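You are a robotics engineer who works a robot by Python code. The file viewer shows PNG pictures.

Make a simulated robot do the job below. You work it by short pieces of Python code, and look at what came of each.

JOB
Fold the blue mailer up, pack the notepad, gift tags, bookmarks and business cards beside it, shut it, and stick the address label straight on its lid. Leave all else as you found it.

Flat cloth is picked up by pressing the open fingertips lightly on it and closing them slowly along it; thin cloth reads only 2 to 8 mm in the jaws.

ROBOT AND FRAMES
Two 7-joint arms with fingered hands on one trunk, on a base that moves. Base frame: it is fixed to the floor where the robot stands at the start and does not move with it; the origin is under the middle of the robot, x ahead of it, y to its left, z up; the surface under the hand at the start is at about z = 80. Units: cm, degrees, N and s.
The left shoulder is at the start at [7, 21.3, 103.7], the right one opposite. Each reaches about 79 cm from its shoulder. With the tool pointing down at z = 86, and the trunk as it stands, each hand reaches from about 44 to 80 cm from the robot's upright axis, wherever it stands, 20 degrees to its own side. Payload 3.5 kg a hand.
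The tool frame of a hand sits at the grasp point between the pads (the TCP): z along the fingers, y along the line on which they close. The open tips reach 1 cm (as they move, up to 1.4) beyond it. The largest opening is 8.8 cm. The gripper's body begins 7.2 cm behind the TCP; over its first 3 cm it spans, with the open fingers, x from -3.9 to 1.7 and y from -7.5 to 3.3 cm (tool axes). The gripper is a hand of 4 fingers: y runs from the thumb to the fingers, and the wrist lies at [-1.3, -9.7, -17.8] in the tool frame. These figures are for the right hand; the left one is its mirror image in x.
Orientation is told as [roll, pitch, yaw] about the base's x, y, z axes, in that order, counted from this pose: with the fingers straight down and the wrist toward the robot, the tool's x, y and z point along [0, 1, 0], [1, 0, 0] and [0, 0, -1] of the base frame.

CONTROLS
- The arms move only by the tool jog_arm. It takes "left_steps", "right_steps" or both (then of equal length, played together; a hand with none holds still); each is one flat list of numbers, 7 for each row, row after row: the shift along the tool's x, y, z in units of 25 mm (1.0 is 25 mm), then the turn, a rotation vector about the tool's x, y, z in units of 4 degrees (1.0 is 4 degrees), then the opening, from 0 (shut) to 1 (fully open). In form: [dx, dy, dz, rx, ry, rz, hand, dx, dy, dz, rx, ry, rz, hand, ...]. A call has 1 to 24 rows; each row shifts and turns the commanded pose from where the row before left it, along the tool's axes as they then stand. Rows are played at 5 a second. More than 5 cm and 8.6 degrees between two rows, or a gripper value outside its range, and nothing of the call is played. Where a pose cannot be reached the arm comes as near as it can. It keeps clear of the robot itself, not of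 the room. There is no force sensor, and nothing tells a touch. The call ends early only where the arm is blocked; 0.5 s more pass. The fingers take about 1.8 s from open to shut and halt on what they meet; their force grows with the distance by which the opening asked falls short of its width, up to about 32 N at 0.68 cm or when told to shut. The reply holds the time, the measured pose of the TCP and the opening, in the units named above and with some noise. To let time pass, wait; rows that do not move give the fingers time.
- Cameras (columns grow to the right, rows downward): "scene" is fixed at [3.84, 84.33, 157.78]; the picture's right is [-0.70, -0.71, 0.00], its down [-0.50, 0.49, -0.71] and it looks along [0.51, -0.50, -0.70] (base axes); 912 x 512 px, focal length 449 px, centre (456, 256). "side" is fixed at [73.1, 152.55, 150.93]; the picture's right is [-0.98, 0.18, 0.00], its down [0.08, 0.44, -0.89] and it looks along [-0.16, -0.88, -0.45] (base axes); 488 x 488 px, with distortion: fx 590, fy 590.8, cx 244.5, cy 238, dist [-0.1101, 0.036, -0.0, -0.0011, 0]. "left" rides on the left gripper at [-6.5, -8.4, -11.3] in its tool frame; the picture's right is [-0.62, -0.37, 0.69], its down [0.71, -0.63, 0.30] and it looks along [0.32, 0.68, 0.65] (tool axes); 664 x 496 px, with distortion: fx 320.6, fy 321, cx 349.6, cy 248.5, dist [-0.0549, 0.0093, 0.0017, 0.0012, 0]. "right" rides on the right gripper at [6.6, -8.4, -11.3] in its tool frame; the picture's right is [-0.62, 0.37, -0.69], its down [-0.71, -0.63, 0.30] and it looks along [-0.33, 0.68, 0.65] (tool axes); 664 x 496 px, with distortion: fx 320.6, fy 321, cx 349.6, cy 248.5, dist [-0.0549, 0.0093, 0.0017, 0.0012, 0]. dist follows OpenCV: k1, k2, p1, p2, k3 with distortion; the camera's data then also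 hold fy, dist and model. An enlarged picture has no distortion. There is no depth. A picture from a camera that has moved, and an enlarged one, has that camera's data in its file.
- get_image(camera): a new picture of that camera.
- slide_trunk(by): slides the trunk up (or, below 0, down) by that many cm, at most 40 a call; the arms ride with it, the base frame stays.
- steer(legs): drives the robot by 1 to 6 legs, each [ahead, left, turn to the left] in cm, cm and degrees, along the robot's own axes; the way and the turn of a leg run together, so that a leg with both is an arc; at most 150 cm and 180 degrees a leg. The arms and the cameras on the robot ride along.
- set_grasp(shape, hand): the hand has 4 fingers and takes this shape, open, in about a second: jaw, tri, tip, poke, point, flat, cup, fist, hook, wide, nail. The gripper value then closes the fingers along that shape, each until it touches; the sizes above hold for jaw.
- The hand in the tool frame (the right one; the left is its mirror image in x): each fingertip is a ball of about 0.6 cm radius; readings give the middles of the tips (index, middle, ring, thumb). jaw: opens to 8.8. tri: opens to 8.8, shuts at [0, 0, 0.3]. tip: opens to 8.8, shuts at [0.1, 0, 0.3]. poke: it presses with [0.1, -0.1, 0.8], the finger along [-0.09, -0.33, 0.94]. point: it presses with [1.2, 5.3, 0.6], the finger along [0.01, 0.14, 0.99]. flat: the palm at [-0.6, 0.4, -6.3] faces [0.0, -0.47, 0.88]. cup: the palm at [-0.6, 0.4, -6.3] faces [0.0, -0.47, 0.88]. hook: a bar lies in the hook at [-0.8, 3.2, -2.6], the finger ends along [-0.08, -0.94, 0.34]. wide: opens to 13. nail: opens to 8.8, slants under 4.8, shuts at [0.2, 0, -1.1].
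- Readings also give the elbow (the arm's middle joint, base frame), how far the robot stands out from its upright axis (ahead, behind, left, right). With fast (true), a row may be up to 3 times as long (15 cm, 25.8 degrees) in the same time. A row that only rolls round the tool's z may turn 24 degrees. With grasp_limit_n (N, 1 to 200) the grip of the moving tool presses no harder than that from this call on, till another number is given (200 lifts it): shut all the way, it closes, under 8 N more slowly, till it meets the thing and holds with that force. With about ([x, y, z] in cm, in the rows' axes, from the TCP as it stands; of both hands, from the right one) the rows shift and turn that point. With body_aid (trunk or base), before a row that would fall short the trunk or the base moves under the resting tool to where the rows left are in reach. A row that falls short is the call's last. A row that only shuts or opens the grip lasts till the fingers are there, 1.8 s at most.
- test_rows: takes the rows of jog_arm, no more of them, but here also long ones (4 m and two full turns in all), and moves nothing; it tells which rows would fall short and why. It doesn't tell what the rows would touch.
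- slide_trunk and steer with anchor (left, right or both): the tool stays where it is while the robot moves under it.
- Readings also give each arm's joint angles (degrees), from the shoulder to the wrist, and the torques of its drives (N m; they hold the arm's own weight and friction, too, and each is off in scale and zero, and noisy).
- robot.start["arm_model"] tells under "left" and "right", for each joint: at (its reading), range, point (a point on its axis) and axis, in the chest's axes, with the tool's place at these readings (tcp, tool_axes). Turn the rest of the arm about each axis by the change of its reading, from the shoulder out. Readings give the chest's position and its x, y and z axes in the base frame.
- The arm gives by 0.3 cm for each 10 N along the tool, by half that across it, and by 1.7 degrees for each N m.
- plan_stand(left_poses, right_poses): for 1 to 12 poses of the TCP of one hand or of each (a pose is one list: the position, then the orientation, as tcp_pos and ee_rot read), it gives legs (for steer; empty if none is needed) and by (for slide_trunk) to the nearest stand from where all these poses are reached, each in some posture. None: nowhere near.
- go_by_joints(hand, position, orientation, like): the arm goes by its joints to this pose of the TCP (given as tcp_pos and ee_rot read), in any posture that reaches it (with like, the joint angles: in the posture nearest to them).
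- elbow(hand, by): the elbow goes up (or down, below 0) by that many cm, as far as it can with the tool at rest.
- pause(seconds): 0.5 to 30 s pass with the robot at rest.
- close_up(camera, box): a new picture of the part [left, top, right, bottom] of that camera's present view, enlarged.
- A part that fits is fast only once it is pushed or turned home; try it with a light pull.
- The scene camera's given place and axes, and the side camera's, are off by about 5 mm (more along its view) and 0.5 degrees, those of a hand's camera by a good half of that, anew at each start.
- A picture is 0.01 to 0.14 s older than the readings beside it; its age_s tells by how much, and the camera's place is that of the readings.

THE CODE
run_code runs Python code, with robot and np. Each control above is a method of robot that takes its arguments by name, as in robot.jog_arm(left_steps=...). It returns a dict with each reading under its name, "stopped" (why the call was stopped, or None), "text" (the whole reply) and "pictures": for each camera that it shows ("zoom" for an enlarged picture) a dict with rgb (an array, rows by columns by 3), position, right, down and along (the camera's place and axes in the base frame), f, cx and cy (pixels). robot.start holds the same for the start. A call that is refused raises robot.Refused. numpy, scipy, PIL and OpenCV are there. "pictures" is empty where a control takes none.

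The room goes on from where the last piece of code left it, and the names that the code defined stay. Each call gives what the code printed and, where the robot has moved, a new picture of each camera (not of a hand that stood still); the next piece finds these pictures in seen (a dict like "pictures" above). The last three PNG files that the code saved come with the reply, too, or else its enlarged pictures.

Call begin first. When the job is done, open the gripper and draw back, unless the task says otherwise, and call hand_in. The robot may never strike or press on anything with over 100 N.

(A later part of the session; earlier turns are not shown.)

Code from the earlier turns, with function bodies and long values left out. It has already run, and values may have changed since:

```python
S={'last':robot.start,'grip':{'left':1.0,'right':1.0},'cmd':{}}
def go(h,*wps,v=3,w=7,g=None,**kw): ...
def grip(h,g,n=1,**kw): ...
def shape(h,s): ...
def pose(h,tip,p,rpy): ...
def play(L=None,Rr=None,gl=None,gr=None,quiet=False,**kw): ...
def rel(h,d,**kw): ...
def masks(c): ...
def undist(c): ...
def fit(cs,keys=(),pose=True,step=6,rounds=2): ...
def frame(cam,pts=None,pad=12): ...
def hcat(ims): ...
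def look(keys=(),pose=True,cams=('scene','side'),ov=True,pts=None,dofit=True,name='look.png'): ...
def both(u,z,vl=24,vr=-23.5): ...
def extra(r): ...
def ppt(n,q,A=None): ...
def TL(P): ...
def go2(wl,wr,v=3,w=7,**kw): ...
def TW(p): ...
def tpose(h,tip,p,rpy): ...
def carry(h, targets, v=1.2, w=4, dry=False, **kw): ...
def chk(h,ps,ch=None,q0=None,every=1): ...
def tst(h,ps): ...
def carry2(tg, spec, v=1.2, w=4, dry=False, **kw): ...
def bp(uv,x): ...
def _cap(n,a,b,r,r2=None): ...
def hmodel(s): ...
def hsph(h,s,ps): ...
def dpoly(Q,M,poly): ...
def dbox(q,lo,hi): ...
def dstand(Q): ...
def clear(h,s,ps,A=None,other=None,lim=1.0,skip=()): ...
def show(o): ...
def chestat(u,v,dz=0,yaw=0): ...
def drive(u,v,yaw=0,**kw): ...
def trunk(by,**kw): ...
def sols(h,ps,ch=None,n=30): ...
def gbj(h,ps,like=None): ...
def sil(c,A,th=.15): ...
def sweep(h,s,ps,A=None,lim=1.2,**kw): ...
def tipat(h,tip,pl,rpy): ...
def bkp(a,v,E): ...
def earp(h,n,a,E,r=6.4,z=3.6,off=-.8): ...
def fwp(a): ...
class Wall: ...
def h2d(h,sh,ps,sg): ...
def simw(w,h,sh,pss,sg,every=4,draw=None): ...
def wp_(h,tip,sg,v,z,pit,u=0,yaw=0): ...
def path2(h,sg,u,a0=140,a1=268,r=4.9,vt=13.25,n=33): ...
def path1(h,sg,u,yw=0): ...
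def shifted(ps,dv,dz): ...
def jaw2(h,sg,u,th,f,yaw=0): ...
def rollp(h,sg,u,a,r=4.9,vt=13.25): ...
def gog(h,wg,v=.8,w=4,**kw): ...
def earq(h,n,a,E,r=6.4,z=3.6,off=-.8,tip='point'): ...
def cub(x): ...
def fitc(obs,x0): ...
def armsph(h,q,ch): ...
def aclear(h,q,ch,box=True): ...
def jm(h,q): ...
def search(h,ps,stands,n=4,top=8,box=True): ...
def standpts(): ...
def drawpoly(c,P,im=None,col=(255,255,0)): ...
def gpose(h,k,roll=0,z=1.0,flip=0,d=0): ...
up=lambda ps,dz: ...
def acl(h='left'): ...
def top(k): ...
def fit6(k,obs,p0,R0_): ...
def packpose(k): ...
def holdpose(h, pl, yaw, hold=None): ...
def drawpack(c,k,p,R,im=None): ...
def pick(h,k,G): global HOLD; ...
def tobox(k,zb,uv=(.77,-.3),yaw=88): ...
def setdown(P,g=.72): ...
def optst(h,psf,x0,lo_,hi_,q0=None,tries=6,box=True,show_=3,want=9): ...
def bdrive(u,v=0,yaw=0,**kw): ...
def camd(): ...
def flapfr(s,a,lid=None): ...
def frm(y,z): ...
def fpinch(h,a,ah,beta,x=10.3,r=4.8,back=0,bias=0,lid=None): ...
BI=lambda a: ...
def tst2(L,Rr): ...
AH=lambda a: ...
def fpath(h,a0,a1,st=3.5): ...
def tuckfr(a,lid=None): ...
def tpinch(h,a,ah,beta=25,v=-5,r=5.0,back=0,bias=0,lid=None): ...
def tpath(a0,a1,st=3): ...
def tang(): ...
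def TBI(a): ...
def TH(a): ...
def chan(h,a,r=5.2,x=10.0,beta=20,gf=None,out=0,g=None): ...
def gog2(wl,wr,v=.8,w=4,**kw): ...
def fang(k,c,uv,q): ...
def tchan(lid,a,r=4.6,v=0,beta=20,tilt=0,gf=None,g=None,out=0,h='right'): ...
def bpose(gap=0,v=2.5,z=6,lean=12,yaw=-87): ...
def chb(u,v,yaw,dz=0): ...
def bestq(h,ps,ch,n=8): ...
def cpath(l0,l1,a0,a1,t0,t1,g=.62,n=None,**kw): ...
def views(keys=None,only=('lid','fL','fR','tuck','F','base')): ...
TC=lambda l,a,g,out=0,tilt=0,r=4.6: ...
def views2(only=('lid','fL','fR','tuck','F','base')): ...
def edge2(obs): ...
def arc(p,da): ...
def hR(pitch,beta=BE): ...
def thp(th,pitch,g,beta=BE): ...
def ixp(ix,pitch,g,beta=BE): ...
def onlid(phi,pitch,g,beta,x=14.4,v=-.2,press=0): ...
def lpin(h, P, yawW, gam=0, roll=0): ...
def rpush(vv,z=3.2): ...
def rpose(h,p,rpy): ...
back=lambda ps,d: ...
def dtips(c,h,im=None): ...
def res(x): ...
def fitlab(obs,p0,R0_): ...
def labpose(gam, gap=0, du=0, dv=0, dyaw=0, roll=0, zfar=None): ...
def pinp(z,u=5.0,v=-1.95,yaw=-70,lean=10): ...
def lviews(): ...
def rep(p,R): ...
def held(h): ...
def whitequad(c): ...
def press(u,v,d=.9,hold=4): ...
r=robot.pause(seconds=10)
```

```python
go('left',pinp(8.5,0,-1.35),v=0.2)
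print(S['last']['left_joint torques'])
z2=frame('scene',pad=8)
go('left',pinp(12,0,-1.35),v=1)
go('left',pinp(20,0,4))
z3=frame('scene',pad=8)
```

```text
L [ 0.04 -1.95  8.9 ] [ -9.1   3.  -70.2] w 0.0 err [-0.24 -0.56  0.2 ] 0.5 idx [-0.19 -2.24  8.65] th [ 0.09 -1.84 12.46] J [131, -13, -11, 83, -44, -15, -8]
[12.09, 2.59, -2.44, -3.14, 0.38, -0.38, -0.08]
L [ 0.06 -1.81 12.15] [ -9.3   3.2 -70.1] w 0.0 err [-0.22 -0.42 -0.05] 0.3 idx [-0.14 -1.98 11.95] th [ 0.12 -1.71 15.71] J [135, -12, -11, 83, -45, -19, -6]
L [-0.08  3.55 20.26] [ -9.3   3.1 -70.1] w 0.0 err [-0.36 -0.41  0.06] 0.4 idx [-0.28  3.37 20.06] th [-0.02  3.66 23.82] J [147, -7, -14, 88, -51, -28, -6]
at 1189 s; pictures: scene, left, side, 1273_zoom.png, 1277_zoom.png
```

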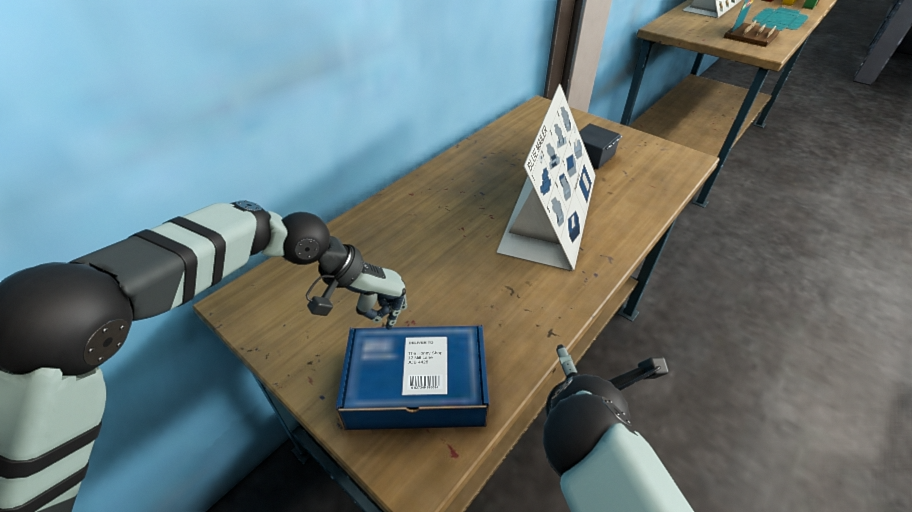

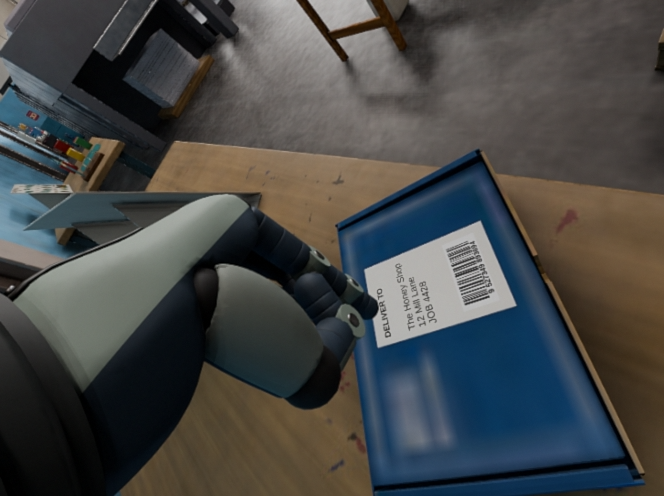

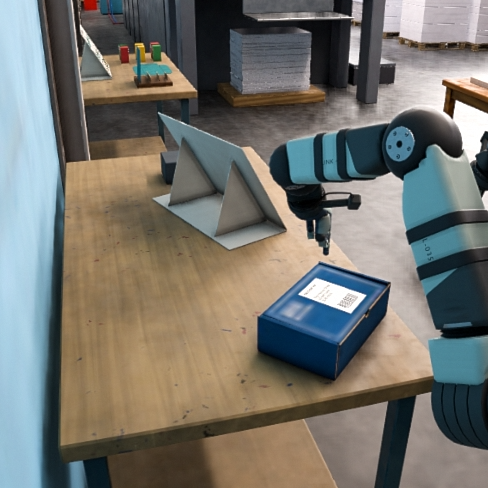

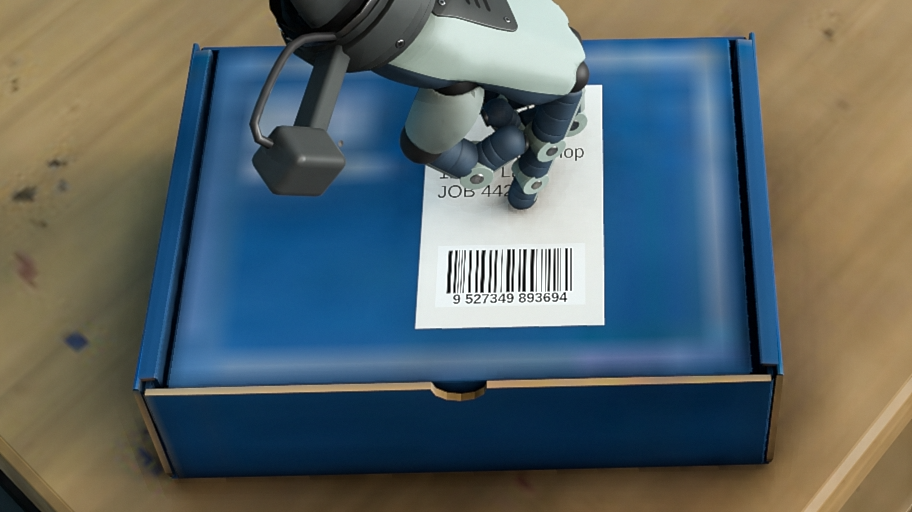

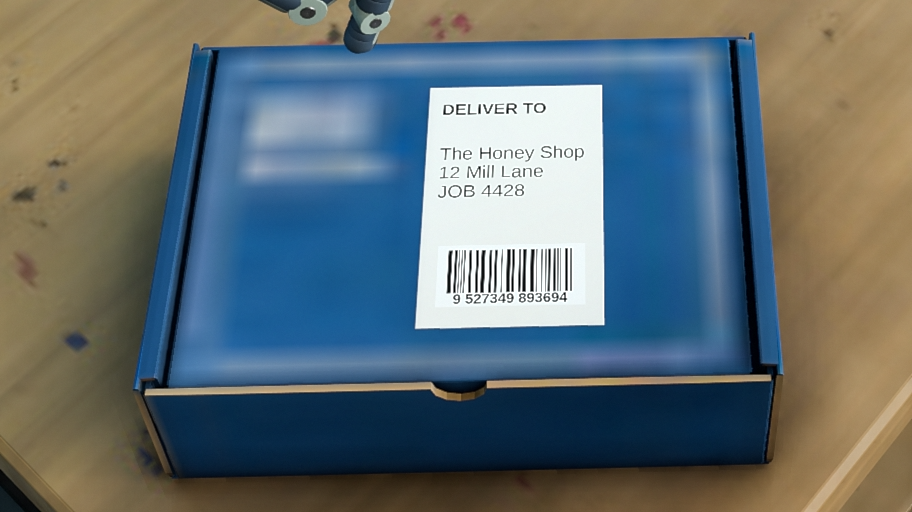

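```python
go('left',pose('left','tcp',[-2,24,26],[-25,-8,-45]))
shape('left','jaw')
rel('right',[0,-4,3])
r=robot.pause(seconds=8)
print(r['stopped'], r['left_tcp_pos'], r['left_grip_width'], r['right_tcp_pos'], r['right_grip_width'])
z=frame('scene',pad=8)
z=frame('side',pad=8)
```

```text
L [-2.23 23.55 26.01] [-25.   -8.1 -44.8] w 0.0 err [-0.23 -0.45  0.01] 0.2 idx [-2.34 23.25 25.91] th [-2.02 24.82 29.33] J [166, 5, -48, 116, -68, -24, -12]
R [-12.4  -25.99  25.57] [  21.3   63.3 -156.4] w 8.61 err [-0.31  0.04 -0.06] 0.2 idx [-14.23 -27.5   21.18] th [-10.25 -25.04  29.95] J [150, 36, 42, 99, 52, -24, 117]
None [54.65, 77.24, 106.01] 8.57 [13.27, 48.25, 105.56] 8.61
at 1202 s; pictures: scene, right, left, side, 1284_zoom.png, 1286_zoom.png
```

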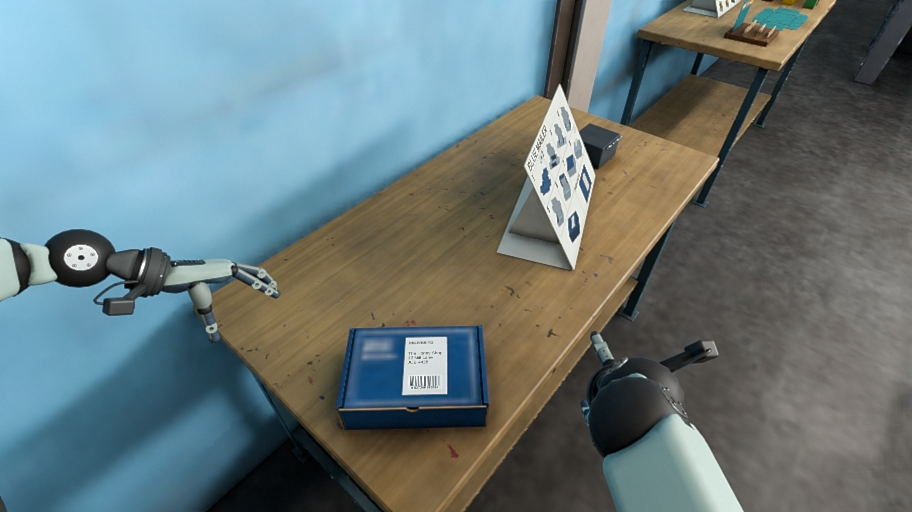

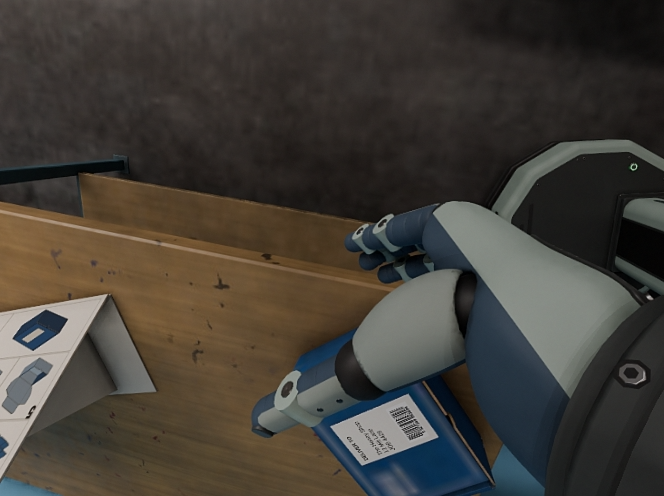

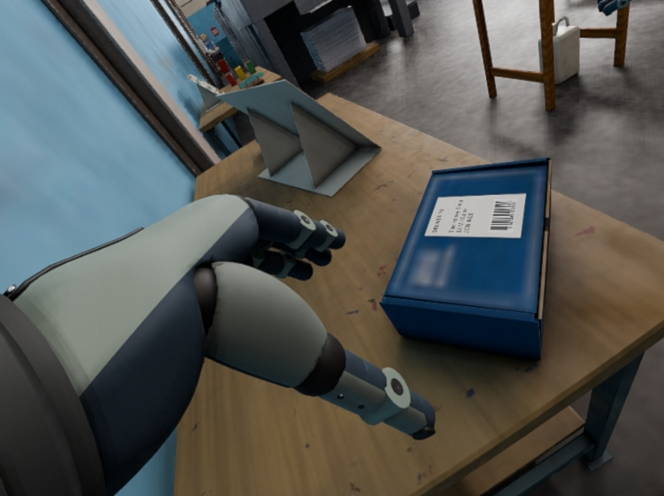

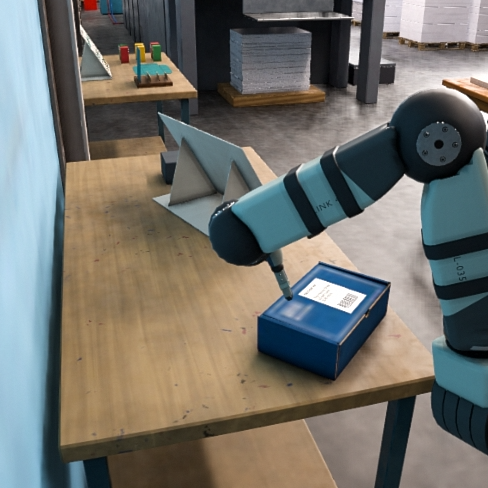

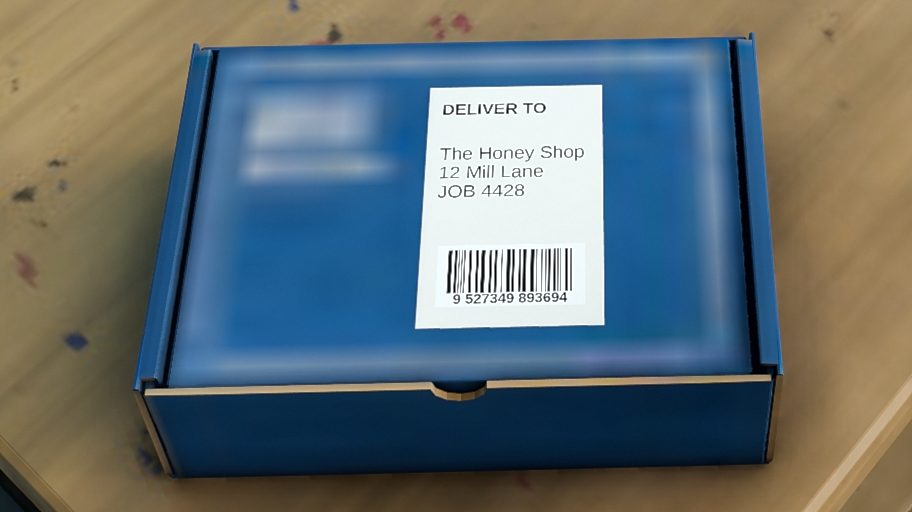

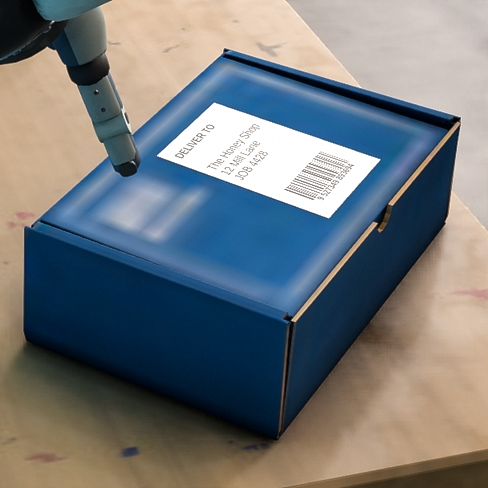

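Request:
hand_in()

```text
Handed in.
```

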